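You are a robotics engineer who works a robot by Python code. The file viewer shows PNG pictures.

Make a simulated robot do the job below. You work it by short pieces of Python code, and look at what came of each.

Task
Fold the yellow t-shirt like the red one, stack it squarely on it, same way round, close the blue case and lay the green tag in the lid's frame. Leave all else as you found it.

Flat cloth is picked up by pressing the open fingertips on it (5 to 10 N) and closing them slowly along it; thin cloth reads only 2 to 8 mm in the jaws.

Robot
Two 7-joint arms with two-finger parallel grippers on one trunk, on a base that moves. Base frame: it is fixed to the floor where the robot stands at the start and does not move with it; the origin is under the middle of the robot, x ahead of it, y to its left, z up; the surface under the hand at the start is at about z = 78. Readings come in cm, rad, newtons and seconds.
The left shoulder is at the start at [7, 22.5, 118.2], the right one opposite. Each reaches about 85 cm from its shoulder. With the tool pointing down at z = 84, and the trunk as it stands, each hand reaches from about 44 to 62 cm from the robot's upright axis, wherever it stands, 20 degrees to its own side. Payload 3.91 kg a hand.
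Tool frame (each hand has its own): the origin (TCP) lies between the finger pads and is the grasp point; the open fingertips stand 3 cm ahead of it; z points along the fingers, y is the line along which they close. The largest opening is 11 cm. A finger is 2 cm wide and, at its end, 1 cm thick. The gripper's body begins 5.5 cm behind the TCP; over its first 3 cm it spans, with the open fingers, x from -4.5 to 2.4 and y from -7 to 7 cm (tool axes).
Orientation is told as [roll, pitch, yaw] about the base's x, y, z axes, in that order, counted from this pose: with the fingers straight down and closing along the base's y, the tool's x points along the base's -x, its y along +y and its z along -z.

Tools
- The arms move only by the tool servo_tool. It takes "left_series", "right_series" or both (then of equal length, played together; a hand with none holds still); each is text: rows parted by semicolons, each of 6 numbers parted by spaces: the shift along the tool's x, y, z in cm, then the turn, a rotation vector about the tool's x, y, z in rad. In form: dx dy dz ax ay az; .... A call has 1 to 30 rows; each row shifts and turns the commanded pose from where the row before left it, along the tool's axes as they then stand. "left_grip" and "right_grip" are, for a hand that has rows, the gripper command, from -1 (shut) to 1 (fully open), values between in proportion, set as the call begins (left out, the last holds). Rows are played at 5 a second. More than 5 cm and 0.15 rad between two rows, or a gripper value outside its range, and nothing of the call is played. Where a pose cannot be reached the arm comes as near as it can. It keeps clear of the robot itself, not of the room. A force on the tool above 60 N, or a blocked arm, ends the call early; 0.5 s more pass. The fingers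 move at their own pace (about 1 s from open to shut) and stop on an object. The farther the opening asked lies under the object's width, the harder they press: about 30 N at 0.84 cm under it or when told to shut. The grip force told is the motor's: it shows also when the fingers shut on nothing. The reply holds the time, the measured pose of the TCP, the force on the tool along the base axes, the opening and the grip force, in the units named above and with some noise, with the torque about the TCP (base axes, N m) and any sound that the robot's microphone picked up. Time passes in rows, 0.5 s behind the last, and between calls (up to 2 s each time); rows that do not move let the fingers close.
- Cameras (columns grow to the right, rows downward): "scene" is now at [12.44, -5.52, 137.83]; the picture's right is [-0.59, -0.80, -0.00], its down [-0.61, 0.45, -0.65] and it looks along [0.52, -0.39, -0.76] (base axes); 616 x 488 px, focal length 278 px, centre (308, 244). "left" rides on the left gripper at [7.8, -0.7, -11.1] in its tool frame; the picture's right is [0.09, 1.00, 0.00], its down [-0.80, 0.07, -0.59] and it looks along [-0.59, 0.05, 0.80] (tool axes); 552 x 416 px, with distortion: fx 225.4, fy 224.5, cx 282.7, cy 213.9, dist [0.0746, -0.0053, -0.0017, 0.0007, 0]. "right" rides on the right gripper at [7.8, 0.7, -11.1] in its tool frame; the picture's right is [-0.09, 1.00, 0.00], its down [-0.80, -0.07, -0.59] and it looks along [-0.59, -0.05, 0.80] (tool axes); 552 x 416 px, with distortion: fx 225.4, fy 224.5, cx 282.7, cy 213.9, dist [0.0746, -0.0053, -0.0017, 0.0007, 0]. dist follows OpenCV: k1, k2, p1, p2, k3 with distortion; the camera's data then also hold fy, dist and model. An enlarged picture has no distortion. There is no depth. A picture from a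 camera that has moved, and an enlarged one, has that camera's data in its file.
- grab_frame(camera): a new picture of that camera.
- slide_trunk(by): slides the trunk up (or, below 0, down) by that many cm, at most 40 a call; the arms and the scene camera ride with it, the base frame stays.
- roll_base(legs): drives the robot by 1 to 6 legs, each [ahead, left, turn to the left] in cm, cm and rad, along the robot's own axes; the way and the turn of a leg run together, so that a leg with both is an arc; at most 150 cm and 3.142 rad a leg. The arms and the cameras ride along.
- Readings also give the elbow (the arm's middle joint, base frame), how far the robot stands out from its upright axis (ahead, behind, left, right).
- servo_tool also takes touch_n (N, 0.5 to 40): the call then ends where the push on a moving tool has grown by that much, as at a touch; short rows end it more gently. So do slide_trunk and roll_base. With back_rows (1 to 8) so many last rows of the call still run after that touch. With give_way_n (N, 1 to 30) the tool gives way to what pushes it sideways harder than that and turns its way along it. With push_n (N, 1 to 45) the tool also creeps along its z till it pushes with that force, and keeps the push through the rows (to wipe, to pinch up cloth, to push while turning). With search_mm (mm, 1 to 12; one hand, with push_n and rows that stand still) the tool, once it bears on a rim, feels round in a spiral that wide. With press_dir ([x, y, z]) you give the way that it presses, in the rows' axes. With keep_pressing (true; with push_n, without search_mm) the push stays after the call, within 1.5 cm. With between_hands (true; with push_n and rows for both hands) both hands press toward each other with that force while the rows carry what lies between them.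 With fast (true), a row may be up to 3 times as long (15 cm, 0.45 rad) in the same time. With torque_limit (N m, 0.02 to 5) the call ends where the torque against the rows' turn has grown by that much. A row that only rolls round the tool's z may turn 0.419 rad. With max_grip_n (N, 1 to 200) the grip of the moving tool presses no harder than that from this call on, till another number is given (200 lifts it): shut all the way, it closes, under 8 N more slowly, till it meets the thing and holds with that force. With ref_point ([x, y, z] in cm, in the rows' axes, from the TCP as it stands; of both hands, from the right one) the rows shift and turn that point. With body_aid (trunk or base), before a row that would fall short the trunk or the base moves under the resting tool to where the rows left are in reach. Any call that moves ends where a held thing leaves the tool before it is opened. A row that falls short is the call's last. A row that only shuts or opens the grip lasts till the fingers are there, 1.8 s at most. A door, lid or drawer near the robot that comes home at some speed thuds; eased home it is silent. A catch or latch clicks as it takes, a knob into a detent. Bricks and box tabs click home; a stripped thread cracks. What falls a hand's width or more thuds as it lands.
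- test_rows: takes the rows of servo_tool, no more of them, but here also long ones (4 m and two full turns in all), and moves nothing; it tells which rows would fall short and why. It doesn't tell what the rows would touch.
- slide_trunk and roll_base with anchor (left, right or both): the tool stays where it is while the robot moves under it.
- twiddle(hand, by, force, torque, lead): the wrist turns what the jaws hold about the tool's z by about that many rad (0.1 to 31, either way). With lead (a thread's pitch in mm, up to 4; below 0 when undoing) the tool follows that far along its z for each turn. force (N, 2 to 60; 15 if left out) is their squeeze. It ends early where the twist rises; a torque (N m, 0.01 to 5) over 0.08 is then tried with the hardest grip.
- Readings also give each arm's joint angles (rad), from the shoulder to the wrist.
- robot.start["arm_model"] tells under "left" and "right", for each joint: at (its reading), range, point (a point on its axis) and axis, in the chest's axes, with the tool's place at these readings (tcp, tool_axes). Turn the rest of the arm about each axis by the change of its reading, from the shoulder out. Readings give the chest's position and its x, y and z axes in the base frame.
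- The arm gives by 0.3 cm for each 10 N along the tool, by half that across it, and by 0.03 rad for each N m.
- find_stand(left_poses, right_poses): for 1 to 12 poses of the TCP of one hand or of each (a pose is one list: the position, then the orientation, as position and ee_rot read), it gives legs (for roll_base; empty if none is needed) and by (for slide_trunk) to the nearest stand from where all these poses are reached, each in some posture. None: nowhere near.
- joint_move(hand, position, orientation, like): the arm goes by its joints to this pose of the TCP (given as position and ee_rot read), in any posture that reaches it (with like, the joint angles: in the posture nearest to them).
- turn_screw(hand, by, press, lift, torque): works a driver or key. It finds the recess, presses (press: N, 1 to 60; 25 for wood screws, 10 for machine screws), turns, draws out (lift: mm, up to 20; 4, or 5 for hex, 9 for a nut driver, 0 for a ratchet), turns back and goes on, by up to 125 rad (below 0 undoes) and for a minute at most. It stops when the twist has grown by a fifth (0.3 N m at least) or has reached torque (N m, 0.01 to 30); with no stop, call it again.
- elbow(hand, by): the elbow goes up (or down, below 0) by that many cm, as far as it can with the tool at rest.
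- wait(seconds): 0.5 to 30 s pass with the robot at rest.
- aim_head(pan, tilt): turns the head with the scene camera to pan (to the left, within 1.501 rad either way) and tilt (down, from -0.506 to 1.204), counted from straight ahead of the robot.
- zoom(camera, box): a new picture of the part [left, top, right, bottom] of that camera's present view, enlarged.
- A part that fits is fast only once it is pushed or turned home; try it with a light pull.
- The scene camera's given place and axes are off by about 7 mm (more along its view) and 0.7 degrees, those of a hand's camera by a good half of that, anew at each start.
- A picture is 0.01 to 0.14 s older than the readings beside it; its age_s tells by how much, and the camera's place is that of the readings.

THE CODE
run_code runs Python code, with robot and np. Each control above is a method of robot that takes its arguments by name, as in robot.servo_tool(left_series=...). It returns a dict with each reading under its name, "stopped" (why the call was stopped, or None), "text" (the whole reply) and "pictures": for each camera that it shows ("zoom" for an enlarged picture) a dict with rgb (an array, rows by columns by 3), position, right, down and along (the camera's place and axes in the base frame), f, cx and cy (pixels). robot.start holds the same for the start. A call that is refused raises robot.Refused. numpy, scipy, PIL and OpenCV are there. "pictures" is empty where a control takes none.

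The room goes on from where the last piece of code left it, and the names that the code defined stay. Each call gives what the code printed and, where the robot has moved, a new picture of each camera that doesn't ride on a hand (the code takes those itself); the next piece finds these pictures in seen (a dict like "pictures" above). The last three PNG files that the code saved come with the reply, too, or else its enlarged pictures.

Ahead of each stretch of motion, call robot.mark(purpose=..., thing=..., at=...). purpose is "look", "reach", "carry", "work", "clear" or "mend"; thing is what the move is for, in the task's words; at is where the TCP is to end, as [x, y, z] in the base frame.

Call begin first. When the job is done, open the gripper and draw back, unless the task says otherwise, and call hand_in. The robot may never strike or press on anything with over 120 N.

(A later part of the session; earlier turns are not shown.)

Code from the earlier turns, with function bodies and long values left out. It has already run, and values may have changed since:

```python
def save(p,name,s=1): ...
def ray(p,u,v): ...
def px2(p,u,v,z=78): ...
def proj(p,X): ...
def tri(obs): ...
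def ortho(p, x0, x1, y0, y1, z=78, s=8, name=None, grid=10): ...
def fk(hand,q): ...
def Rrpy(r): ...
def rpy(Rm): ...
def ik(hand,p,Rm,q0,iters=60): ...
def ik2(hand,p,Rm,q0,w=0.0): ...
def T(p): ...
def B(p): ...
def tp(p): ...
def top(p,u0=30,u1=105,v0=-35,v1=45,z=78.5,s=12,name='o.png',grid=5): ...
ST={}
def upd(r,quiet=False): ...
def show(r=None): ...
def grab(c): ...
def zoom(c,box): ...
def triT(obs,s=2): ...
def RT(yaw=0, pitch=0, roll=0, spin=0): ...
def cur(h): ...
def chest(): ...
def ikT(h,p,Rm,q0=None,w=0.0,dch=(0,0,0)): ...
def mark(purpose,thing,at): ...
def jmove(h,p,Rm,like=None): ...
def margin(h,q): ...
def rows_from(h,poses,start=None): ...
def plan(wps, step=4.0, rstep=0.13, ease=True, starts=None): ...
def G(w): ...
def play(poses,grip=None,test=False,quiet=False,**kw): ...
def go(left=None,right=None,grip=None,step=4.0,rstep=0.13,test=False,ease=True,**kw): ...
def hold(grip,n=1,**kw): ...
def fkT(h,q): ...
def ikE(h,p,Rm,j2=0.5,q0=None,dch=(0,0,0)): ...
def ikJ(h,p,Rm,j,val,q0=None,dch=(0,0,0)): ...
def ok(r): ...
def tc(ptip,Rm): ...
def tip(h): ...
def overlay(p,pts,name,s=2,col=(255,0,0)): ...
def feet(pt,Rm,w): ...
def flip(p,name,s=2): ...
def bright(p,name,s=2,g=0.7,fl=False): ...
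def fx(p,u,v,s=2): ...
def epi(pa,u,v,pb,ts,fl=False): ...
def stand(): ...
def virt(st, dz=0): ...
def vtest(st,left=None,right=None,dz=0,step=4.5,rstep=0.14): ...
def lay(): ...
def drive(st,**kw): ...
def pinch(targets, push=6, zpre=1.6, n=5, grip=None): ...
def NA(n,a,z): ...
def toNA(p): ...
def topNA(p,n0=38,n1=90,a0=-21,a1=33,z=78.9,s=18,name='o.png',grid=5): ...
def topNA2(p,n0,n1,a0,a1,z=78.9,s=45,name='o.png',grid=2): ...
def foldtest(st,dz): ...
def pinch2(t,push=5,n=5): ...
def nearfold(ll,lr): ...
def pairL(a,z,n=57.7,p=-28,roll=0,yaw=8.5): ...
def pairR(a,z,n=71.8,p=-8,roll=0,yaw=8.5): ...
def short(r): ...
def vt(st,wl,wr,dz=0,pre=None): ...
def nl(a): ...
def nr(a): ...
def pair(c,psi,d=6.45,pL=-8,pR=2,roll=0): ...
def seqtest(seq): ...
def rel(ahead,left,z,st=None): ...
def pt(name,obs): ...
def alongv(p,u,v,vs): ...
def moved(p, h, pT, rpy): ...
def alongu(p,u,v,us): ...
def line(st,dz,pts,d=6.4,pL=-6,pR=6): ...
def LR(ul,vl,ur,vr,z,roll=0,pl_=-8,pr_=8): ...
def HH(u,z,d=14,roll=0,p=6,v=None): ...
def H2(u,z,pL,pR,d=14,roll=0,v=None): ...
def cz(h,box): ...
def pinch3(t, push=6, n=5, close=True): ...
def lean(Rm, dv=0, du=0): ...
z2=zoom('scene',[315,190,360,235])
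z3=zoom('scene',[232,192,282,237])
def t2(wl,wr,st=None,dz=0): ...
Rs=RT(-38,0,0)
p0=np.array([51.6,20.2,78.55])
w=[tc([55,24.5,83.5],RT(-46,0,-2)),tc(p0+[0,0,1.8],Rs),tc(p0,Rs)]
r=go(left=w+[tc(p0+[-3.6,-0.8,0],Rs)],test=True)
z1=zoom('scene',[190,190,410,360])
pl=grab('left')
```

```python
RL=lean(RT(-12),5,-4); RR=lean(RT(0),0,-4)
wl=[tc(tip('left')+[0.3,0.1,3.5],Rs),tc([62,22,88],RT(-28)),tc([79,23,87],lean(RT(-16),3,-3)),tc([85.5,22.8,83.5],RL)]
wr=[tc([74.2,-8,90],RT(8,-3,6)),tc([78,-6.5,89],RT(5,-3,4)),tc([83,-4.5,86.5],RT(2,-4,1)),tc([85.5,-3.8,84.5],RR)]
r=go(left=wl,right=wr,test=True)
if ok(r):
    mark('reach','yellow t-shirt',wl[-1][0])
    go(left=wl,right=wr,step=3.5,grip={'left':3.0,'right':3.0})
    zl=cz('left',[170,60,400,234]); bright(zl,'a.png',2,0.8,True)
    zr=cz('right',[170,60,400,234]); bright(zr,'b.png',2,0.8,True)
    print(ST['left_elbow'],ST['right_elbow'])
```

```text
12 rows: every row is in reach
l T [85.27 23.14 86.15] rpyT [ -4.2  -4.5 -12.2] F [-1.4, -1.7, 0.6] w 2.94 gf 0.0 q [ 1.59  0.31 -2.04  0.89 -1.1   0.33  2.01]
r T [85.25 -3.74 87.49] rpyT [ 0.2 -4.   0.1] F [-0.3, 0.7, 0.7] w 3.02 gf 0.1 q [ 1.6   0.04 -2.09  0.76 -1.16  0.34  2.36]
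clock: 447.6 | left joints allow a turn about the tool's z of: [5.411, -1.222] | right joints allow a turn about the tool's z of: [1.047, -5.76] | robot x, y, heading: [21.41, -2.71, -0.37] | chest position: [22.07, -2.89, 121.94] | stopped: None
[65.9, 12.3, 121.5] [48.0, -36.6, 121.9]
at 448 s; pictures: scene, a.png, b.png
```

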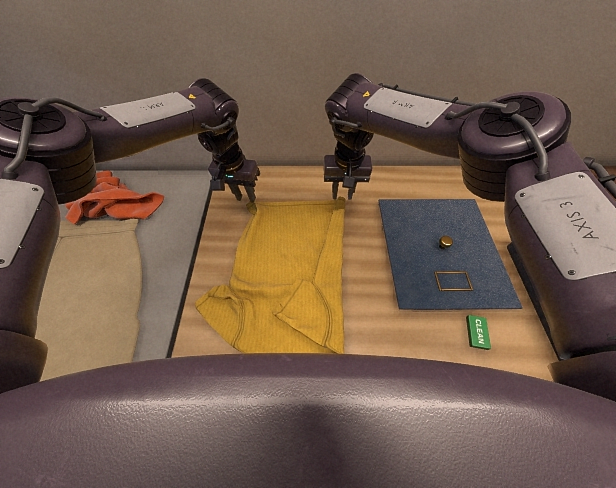

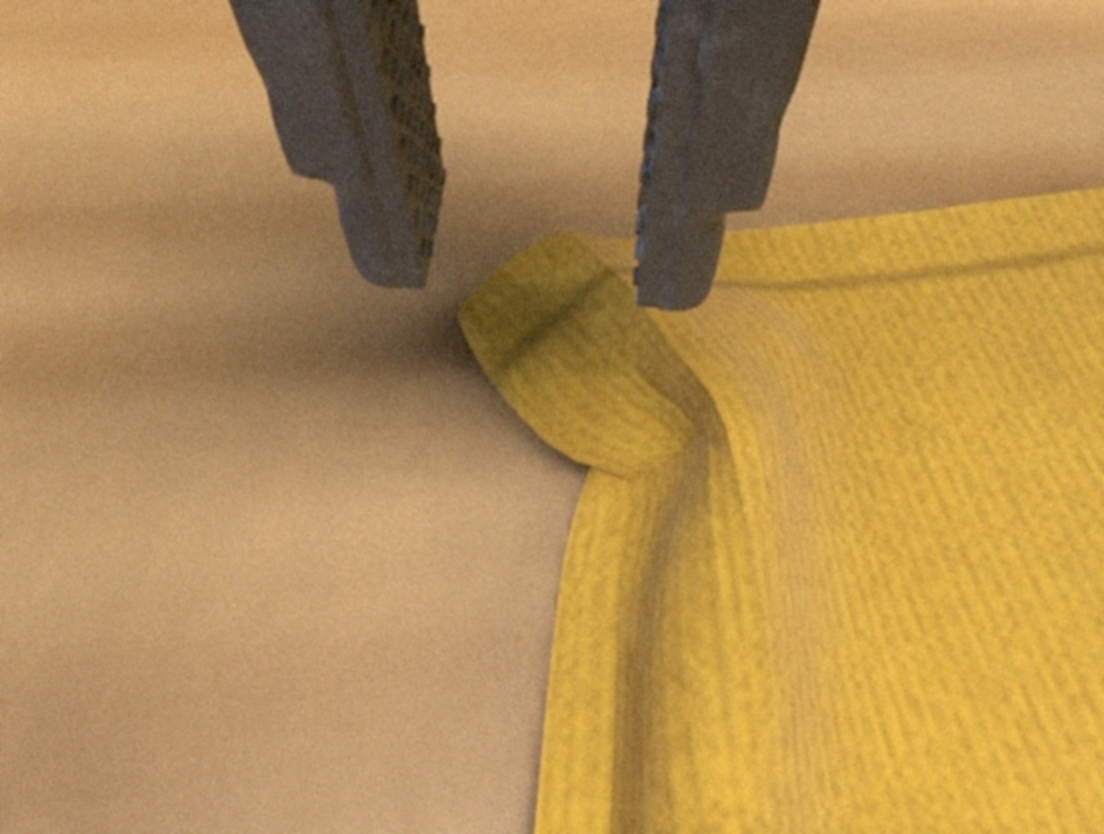

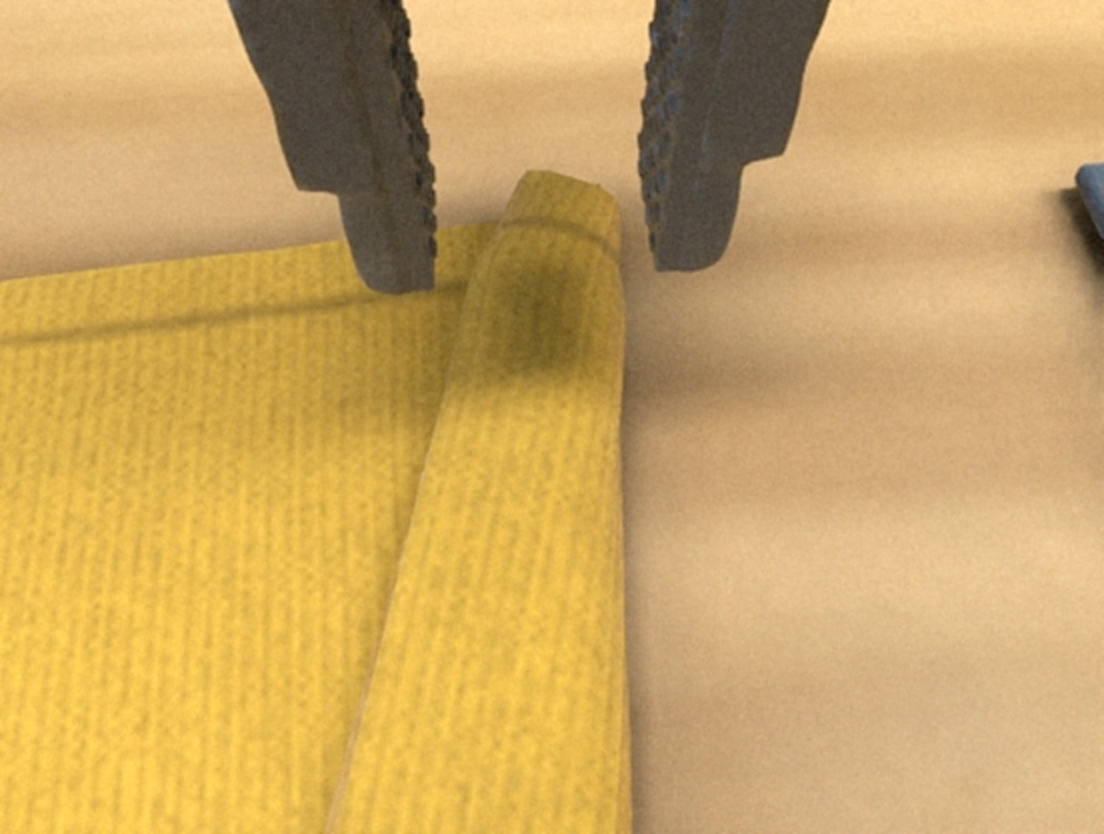

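```python
top(zl,76,92,14,28,78.7,50,'a.png',grid=2)
top(zr,74,92,-10,5,78.9,46,'b.png',grid=2)
z1=zoom('scene',[170,190,390,360]); top(z1,42,95,-14,36,78.9,18,'c.png')
z2=zoom('scene',[315,190,360,235])
```

```text
at 448 s; pictures: a.png, b.png, c.png
```

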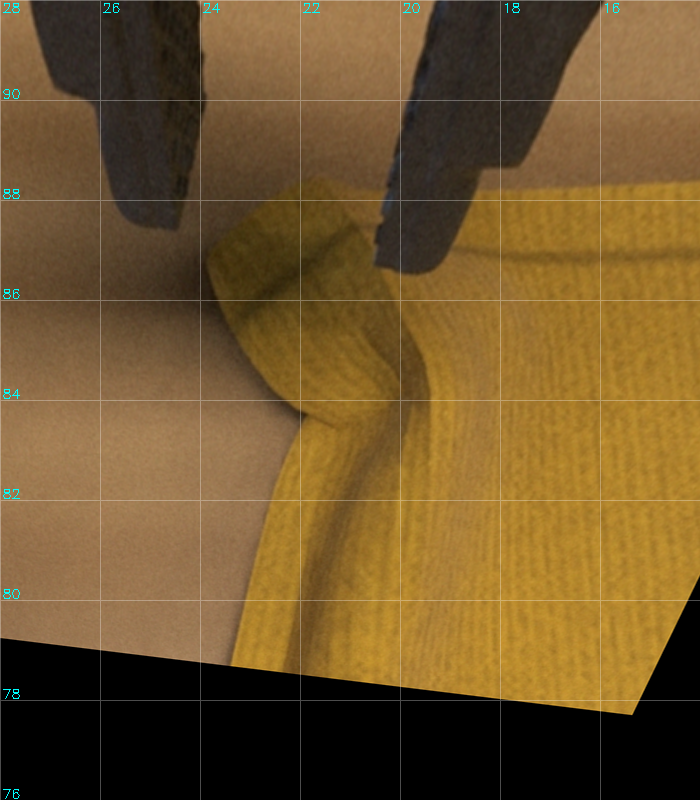

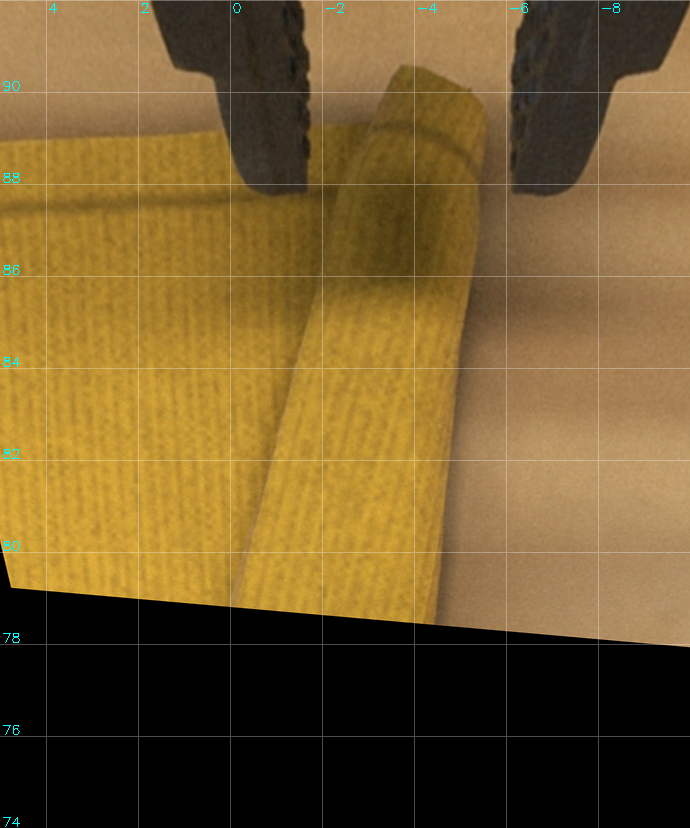

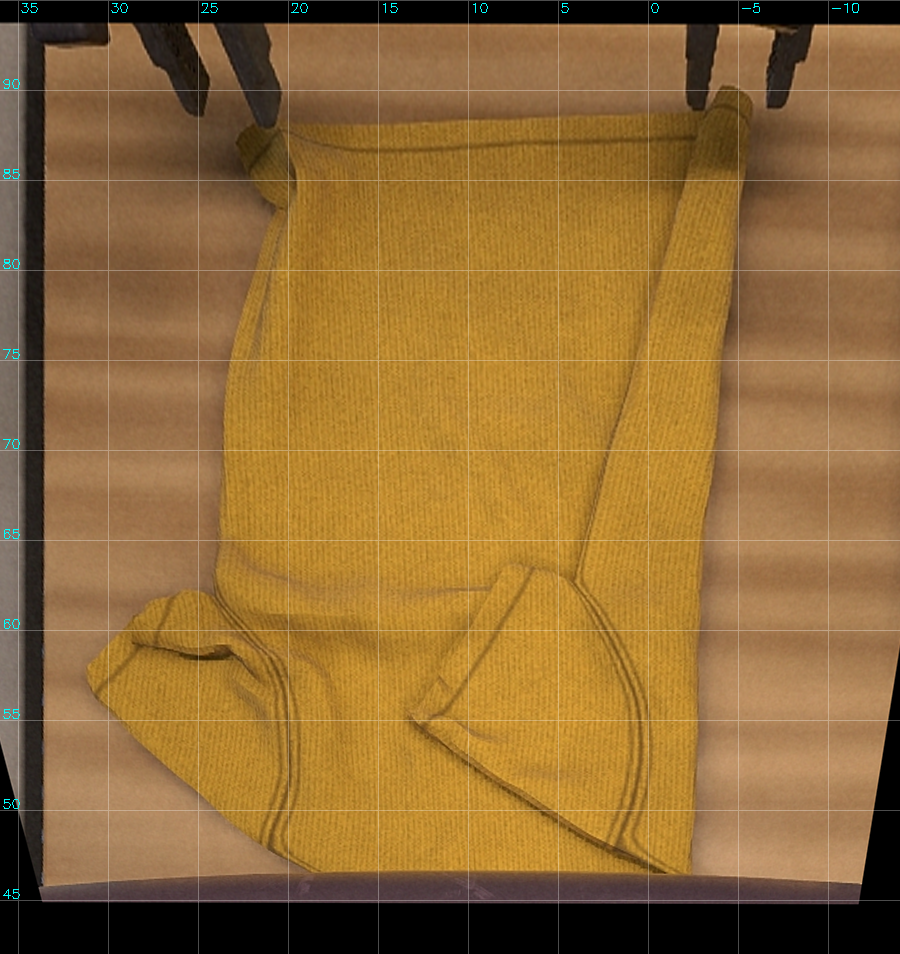

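```python
pL=np.array([86.7,23.1,78.4]); pR=np.array([86.6,-3.6,78.75])
RR=lean(RT(-8),0,-3)
r=go(left=[tc(pL,RL),tc([88.4,24,80.3],lean(RT(-42),3,-8)),tc([87.6,10.3,80.3],lean(RT(10),3,-10))],right=[tc(pR,RR),tc(pR+[-0.4,5.4,0],RR),tc(pR+[-3,-4,5],RR)],test=True)
```

```text
14 rows: every row is in reach
at 448 s; pictures: scene
```

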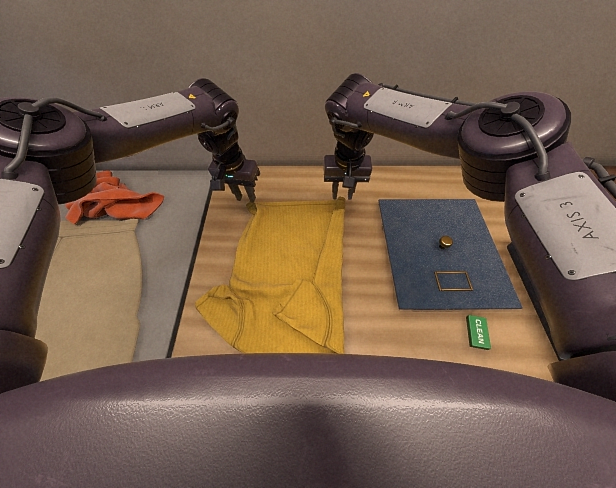

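```python
mark('work','yellow t-shirt',tc(pL,RL)[0])
go(left=[tc(pL+[0,0,1.8],RL)],right=[tc(pR+[0,0,2.2],RR)],grip={'right':0},step=1.2,quiet=True)
go(left=[tc(pL,RL)],right=[tc(pR,RR)],step=1.0,quiet=True)
print(tip('left'),ST['left_wrist_force'],tip('right'),ST['right_wrist_force'],ST['right_grip_width'])
pinch3({'left':(pL,RL)})
if ST['left_grip_width']>0.1:
    go(left=[tc([87,23.3,79.8],lean(RT(-20),5,-5)),tc([88.5,24.2,80.2],lean(RT(-42),3,-8))],step=1.0,rstep=0.1)
z1=zoom('scene',[215,180,375,305]); bright(z1,'a.png',1.8)
zl=cz('left',[120,20,450,260]); bright(zl,'b.png',1.8,0.8,True)
zr=cz('right',[120,20,450,260]); bright(zr,'c.png',1.8,0.8,True)
```

```text
[86.76 23.18 78.51] [-0.8, -1.3, 0.8] [86.57 -3.59 78.69] [-0.6, 0.9, 1.8] 0.0
down {'left': (array([86.68, 23.06, 78.26]), [-2.6, 0.3, 5.2])}
l T [86.47 23.17 81.28] rpyT [ -4.3  -5.4 -12.1] F [-1.4, -2.7, 5.7] w 0.21 gf 29.8 q [ 1.47  0.21 -2.07  0.67 -1.02  0.36  1.95]
r T [86.38 -3.65 81.72] rpyT [ 0.5 -2.7 -8.1] F [-0.7, 0.8, 1.3] w 0.0 gf 22.2 q [ 1.4  -0.19 -2.33  0.28 -1.09  0.59  2.42]
clock: 454.4 | left joints allow a turn about the tool's z of: [5.236, -1.571] | robot x, y, heading: [21.41, -2.71, -0.37] | chest position: [21.96, -2.89, 121.94] | stopped: None
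tips {'left': array([86.69, 22.89, 78.3 ])}
l T [88.07 24.48 82.96] rpyT [  3.3  -7.7 -42.4] F [-0.6, -0.3, 0.3] w 0.21 gf 30.0 q [ 1.55  0.23 -2.2   0.76 -0.93  0.38  1.54]
r T [86.43 -3.61 81.69] rpyT [ 0.5 -2.7 -8.1] F [-0.8, 1.4, 0.6] w 0.0 gf 22.3 q [ 1.4  -0.19 -2.32  0.28 -1.09  0.58  2.42]
clock: 456.3 | left joints allow a turn about the tool's z of: [4.712, -6.109] | robot x, y, heading: [21.41, -2.71, -0.37] | chest position: [22.06, -2.89, 121.94] | stopped: None
at 456 s; pictures: scene, a.png, b.png, c.png
```

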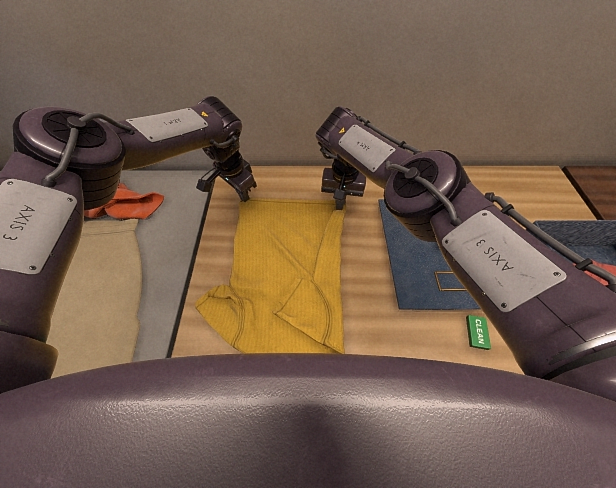

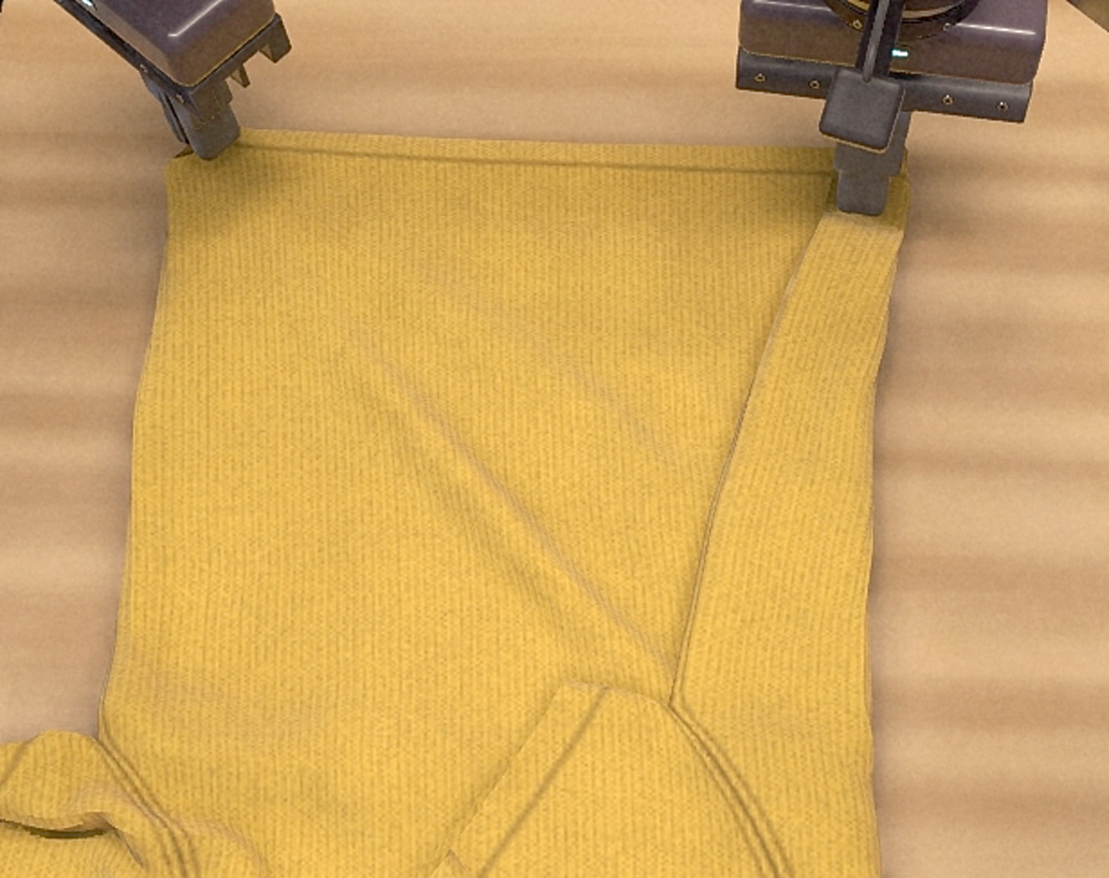

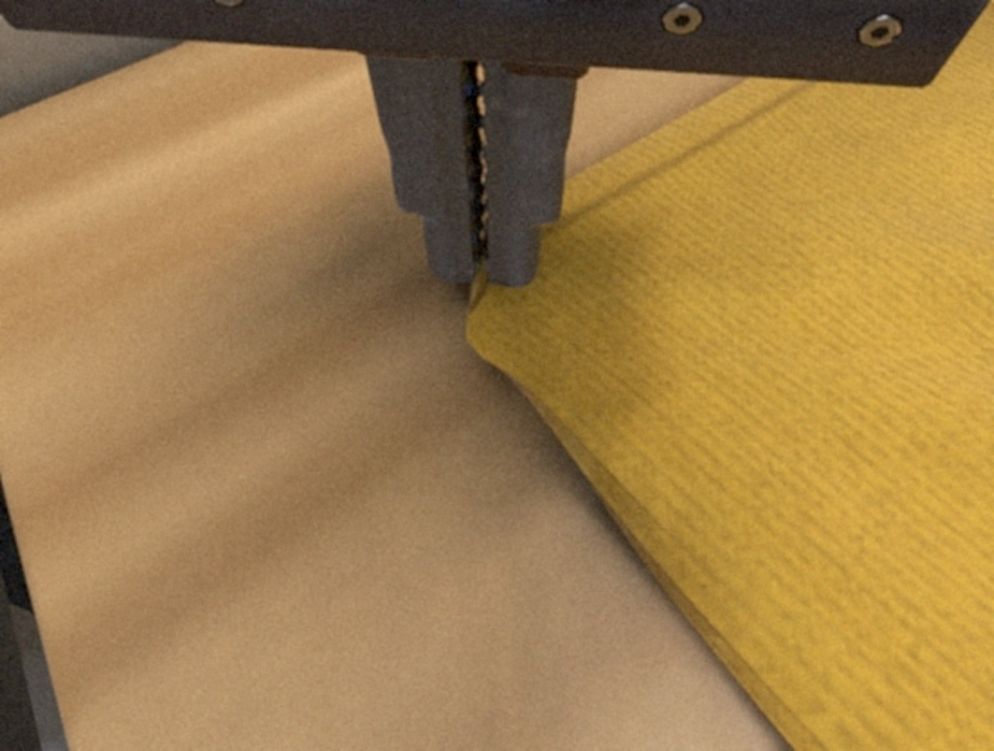

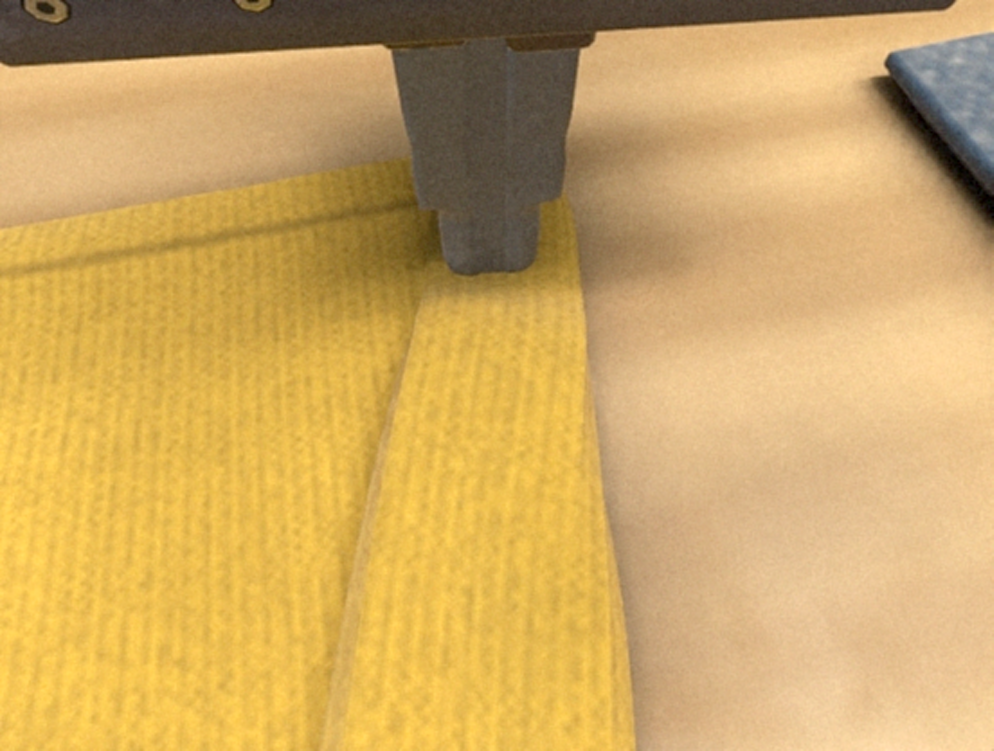

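```python
RR2=lean(RT(-5),0,-11)
p=tip('right'); mark('work','yellow t-shirt',tc(p+[-0.4,5.2,0],RR2)[0])
go(right=[tc(p+[0,0.1,0.12],RR2)],rstep=0.08,quiet=True)
print(tip('right'),ST['right_wrist_force'])
go(right=[tc(tip('right')+[-0.2,2.4,0],RR2)],step=0.5,push_n=3)
print(tip('right'))
z1=zoom('scene',[215,180,375,305]); bright(z1,'a.png',1.8); top(z1,58,95,-10,30,78.9,22,'b.png')
zr=cz('right',[120,20,450,260]); bright(zr,'c.png',1.8,0.8,True)
```

```text
[86.28 -3.6  78.86] [-0.4, 0.4, 0.8]
l T [88.07 24.45 82.91] rpyT [  3.3  -7.7 -42.4] F [-1.1, -1.2, 1.1] w 0.21 gf 29.9 q [ 1.54  0.23 -2.2   0.75 -0.93  0.38  1.54]
r T [85.6  -1.19 81.62] rpyT [  0.9 -11.2  -5. ] F [-0.1, 0.3, 2.4] w 0.0 gf 22.4 q [ 1.45  0.03 -1.99  0.74 -1.05  0.08  2.46]
clock: 458.8 | right joints allow a turn about the tool's z of: [2.967, -5.934] | robot x, y, heading: [21.41, -2.71, -0.37] | chest position: [22.04, -2.89, 121.96] | stopped: None
[86.18 -1.2  78.68]
at 459 s; pictures: scene, a.png, b.png, c.png
```

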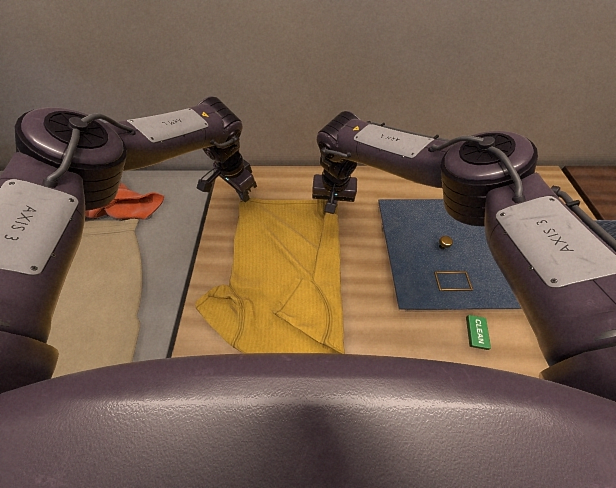

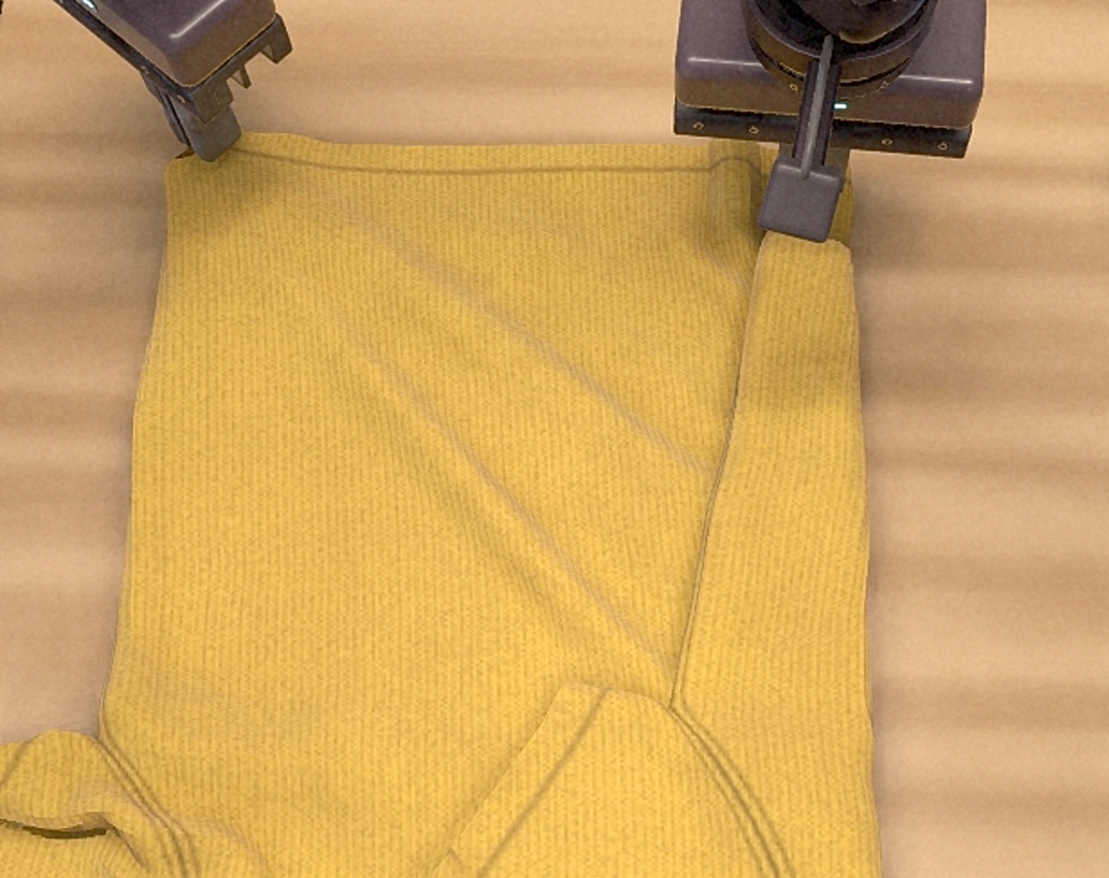

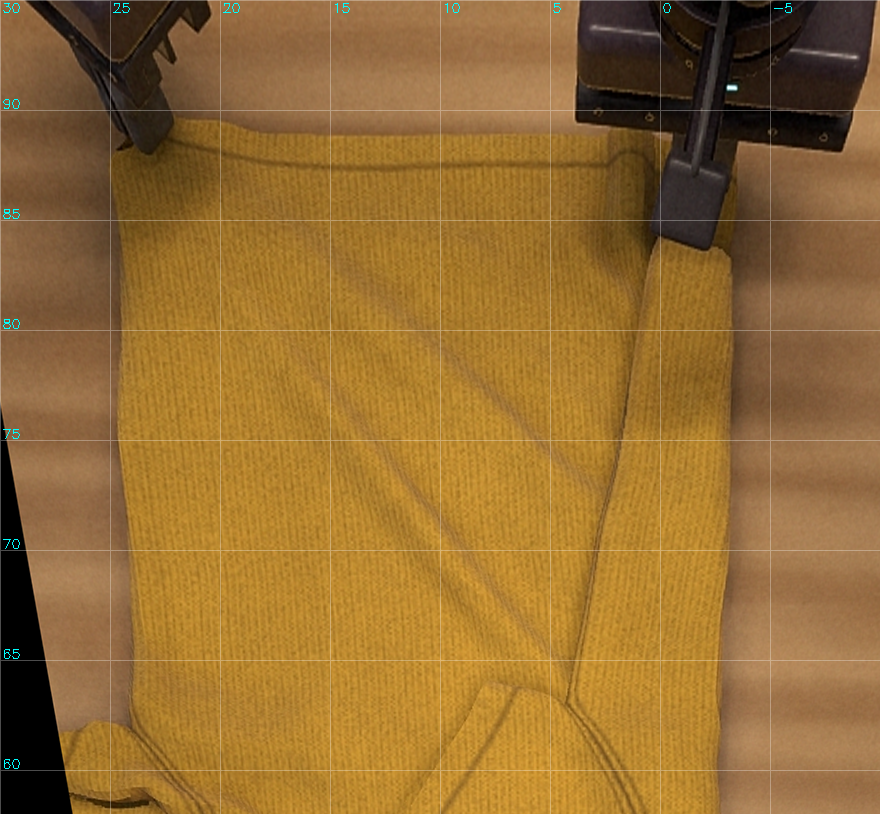

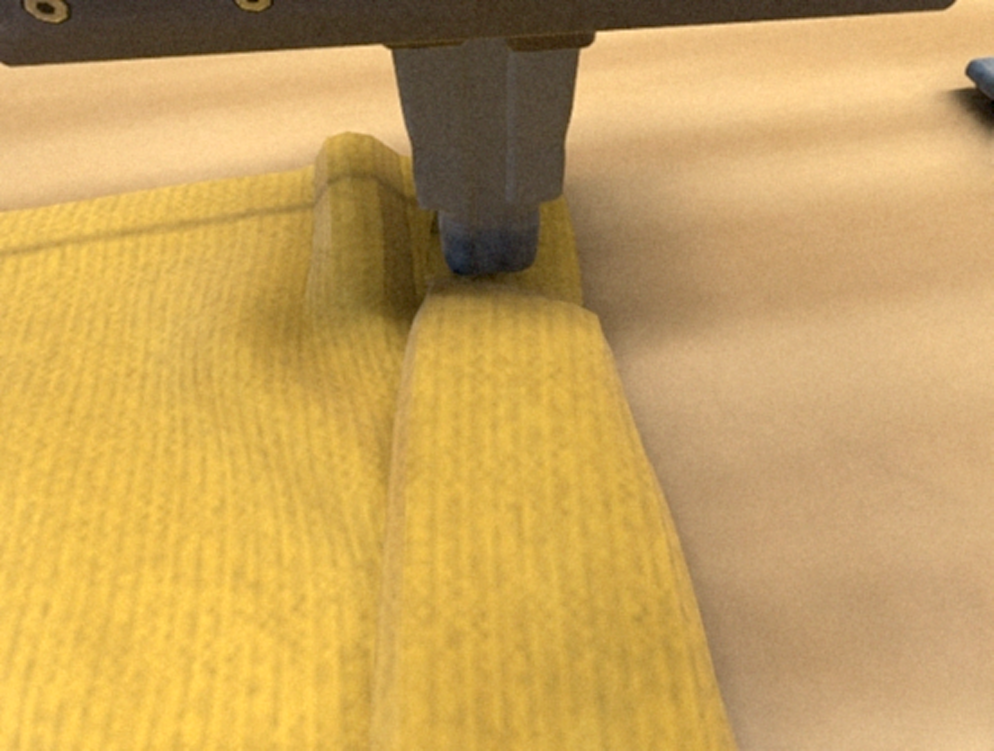

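```python
p=tip('right'); mark('mend','yellow t-shirt',tc(p+[0.2,-2.4,0],RR2)[0])
go(right=[tc(p+[0.3,-2.5,0],RR2)],step=0.8,push_n=3,quiet=True)
print(tip('right'))
st=stand()
for dz in (-4,-7,-10):
    wl=[cur('left')]*3+[tc([88,17,84],lean(RT(-15),4,-4)),tc([88,10,80.3],lean(RT(10),10,-6))]
    wr=[tc([87.2,-3,78.5],lean(RT(0),0,-2)),tc([87.2,-7,78.4],lean(RT(0),0,-2)),tc([87.2,-7,78.4],lean(RT(0),0,-2)),tc([87.2,-2.5,82],lean(RT(0),-5,-4)),tc([87.2,2,80.3],lean(RT(0),-25,-6))]
    print(dz,short(t2(wl,wr,st,dz)))
    wl=[tc([70,25,88],RT(-20)),tc([57,31,78.4],RT(-15)),tc([55,16,91],RT(-15)),tc([55,1,81],lean(RT(-15),10))]; wr=[tc([75,-12,90],RT(20))]*4
    print(dz,'cuff',short(t2(wl,wr,st,dz)))
z1=zoom('scene',[215,180,375,305]); top(z1,58,95,-10,30,78.9,22,'b.png')
zr=cz('right',[120,20,450,260]); bright(zr,'c.png',1.8,0.8,True)
```

```text
[86.43 -3.61 78.65]
-4 every row is in reach
-4 cuff every row is in reach
-7 every row is in reach
-7 cuff every row is in reach
-10 every row is in reach
-10 cuff every row is in reach
at 460 s; pictures: scene, b.png, c.png
```

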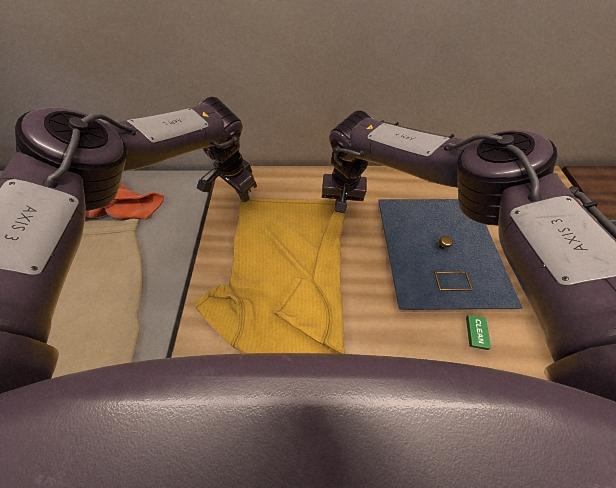

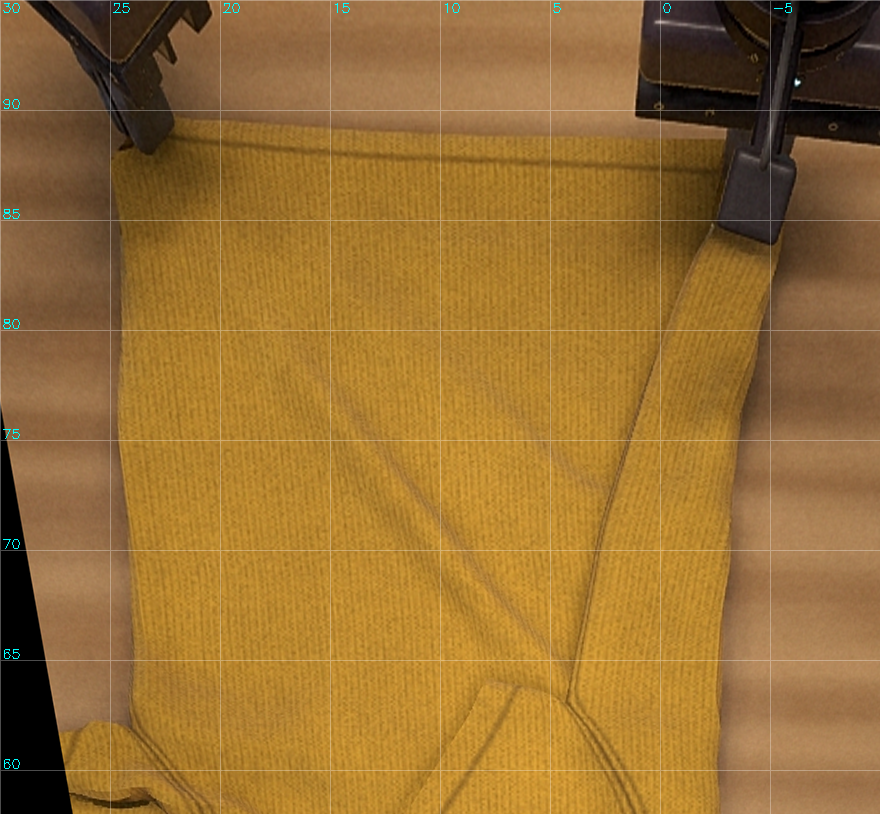

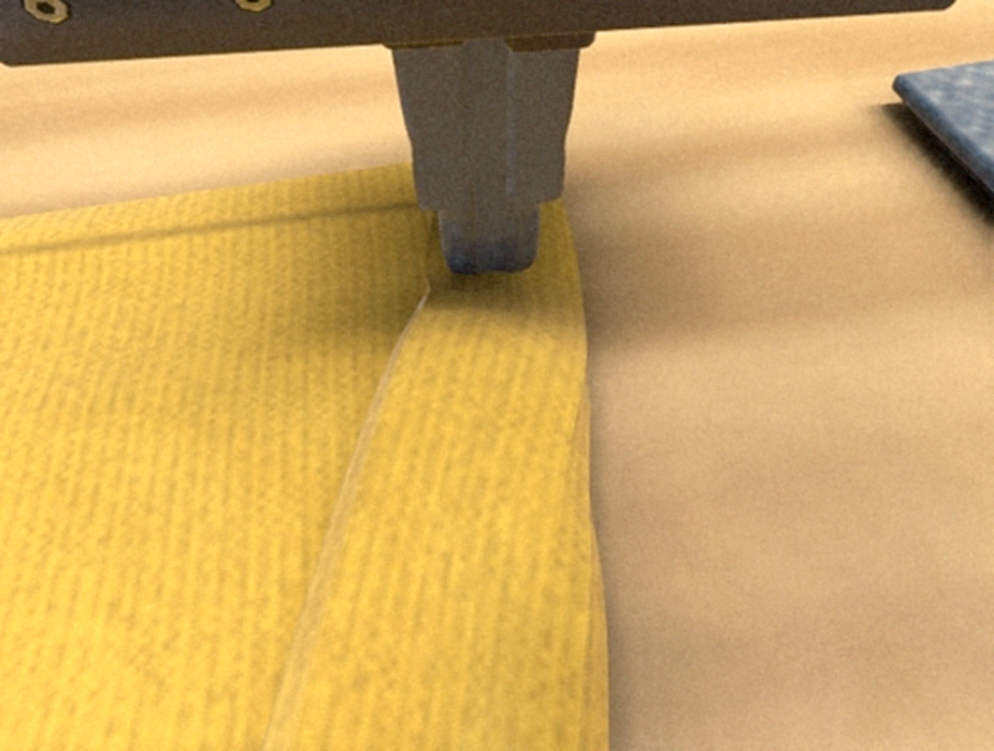

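```python
RR=lean(RT(0),0,-2)
mark('work','yellow t-shirt',tc([87.2,-6.8,78.4],RR)[0])
go(right=[tc([86.8,-3.7,81.2],RR2)],quiet=True)
upd(robot.slide_trunk(by=-6,anchor='both'),True); print(tip('left'),tip('right'))
go(right=[tc([87.1,-3.7,80.8],RR)],grip={'right':4.8},rstep=0.08,quiet=True)
zr=cz('right',[170,60,400,234]); overlay(zr,feet(np.array([87.1,-3.7,78.6]),RR,4.8),'a.png')
show()
```

```text
[88.39 24.31 79.99] [86.84 -3.8  81.19]
l T [87.99 24.47 82.91] rpyT [  3.3  -7.7 -42.4] F [-1.5, -1.9, 0.2] w 0.21 gf 30.2 q [ 1.68  0.28 -2.17  0.88 -1.02  0.38  1.55]
r T [87.26 -3.58 83.76] rpyT [-0.  -2.1 -0.2] F [-1.2, 0.9, 0.3] w 4.81 gf 0.0 q [ 1.55 -0.17 -2.23  0.33 -1.26  0.59  2.19]
clock: 464.0 | right joints allow a turn about the tool's z of: [0.873, -5.585] | robot x, y, heading: [21.41, -2.71, -0.37] | chest position: [22.05, -2.89, 115.91] | stopped: None
at 464 s; pictures: scene, a.png
```

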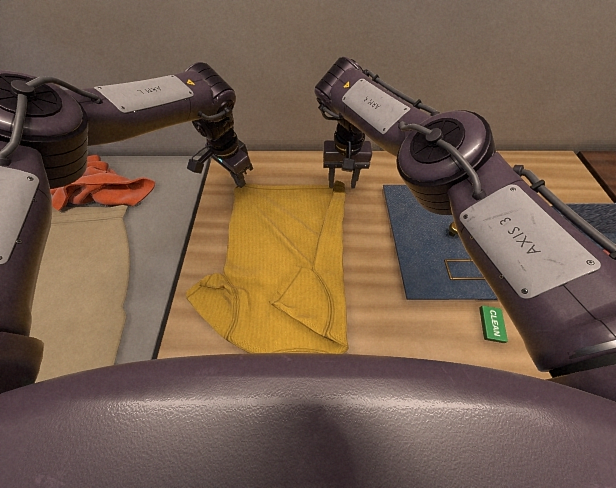

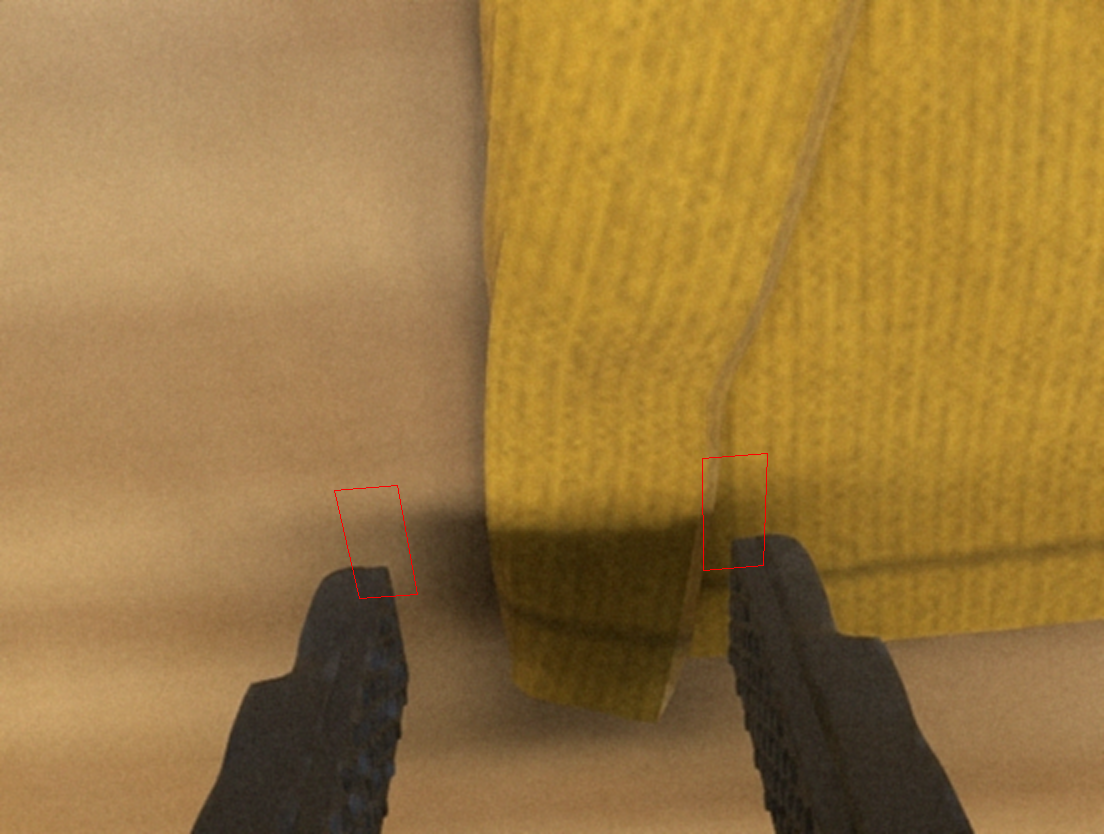

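```python
RR=lean(RT(0),0,-6)
go(right=[tc([86.8,-2.7,80.0],RR),tc([86.8,-2.7,78.52],RR)],step=1.0,quiet=True)
print(tip('right'),ST['right_wrist_force'])
go(right=[tc([86.8,-5.6,78.52],RR)],step=0.6)
zr=cz('right',[170,60,400,234]); bright(zr,'a.png',2,0.8,True)
z2=zoom('scene',[305,165,375,225]); bright(z2,'b.png',1.5)
```

```text
[86.55 -2.78 78.55] [-0.5, 1.7, -0.4]
l T [87.98 24.45 82.9 ] rpyT [  3.3  -7.7 -42.4] F [-2.0, -1.3, 1.1] w 0.21 gf 29.8 q [ 1.68  0.28 -2.17  0.88 -1.02  0.38  1.55]
r T [86.46 -5.62 81.45] rpyT [-0.1 -6.2 -0.3] F [-0.5, 1.5, 0.9] w 4.81 gf 0.0 q [ 1.56  0.09 -1.97  0.72 -1.2   0.22  2.27]
clock: 466.8 | right joints allow a turn about the tool's z of: [1.047, -5.585] | robot x, y, heading: [21.41, -2.71, -0.37] | chest position: [22.03, -2.9, 115.9] | stopped: None
at 467 s; pictures: scene, a.png, b.png
```

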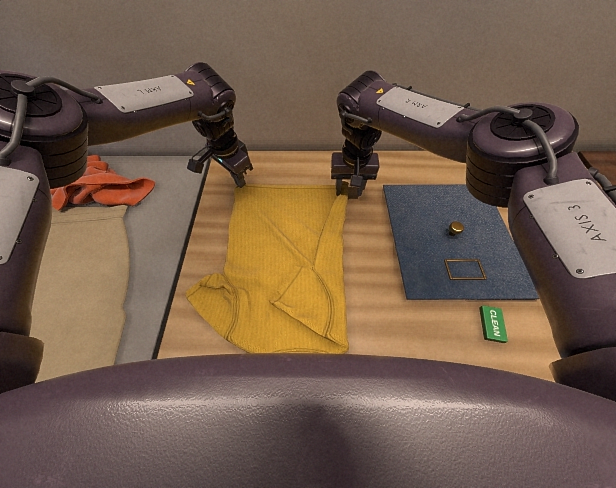

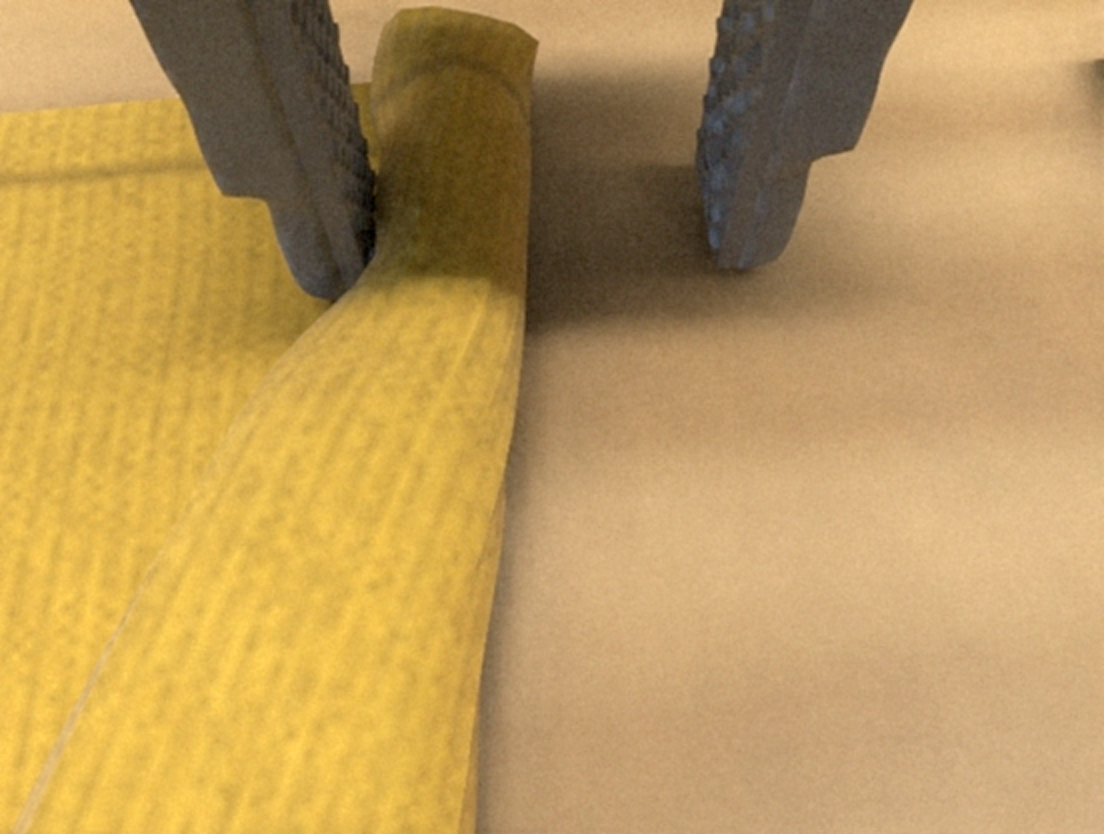

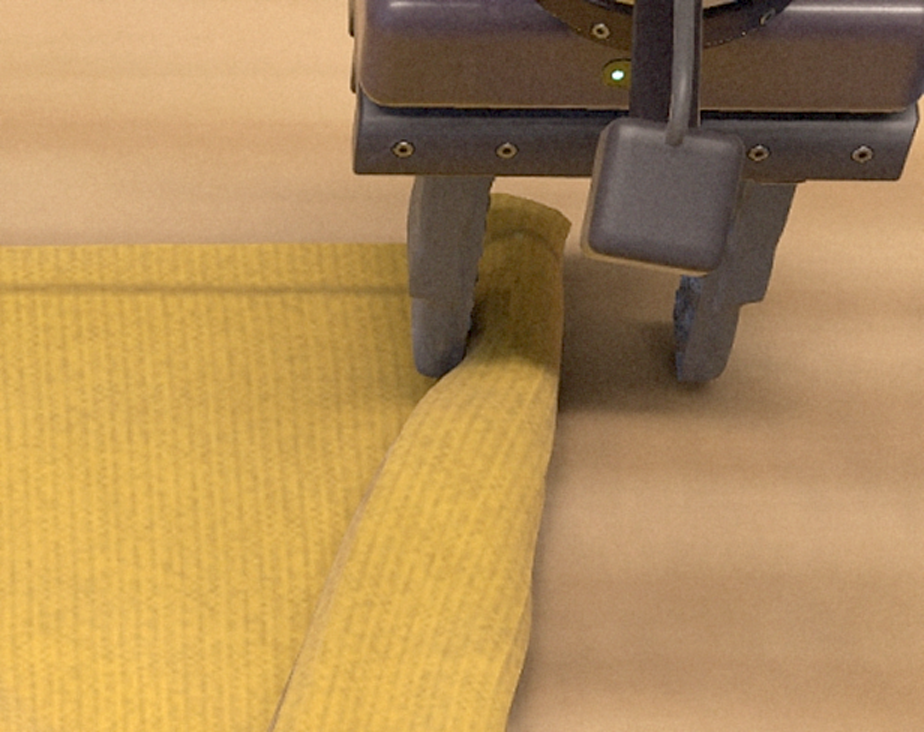

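```python
go(right=[tc([86.8,-6.2,78.48],RR)],step=0.5,quiet=True)
hold({'right':0},4,max_grip_n=30)
zr=cz('right',[170,60,400,234]); bright(zr,'a.png',2,0.8,True)
z2=zoom('scene',[305,165,375,225]); bright(z2,'b.png',1.5)
```

```text
l T [87.98 24.45 82.9 ] rpyT [  3.3  -7.7 -42.4] F [-2.0, -1.4, 1.0] w 0.21 gf 29.9 q [ 1.68  0.28 -2.17  0.88 -1.02  0.38  1.55]
r T [86.47 -6.18 81.44] rpyT [ 0.4 -6.   0.3] F [-1.1, 2.1, 0.9] w 0.36 gf 30.1 q [ 1.56  0.11 -1.97  0.73 -1.2   0.23  2.25]
clock: 469.4 | right joints allow a turn about the tool's z of: [1.047, -5.585] | robot x, y, heading: [21.41, -2.71, -0.37] | chest position: [22.03, -2.9, 115.9] | stopped: None
at 469 s; pictures: scene, a.png, b.png
```

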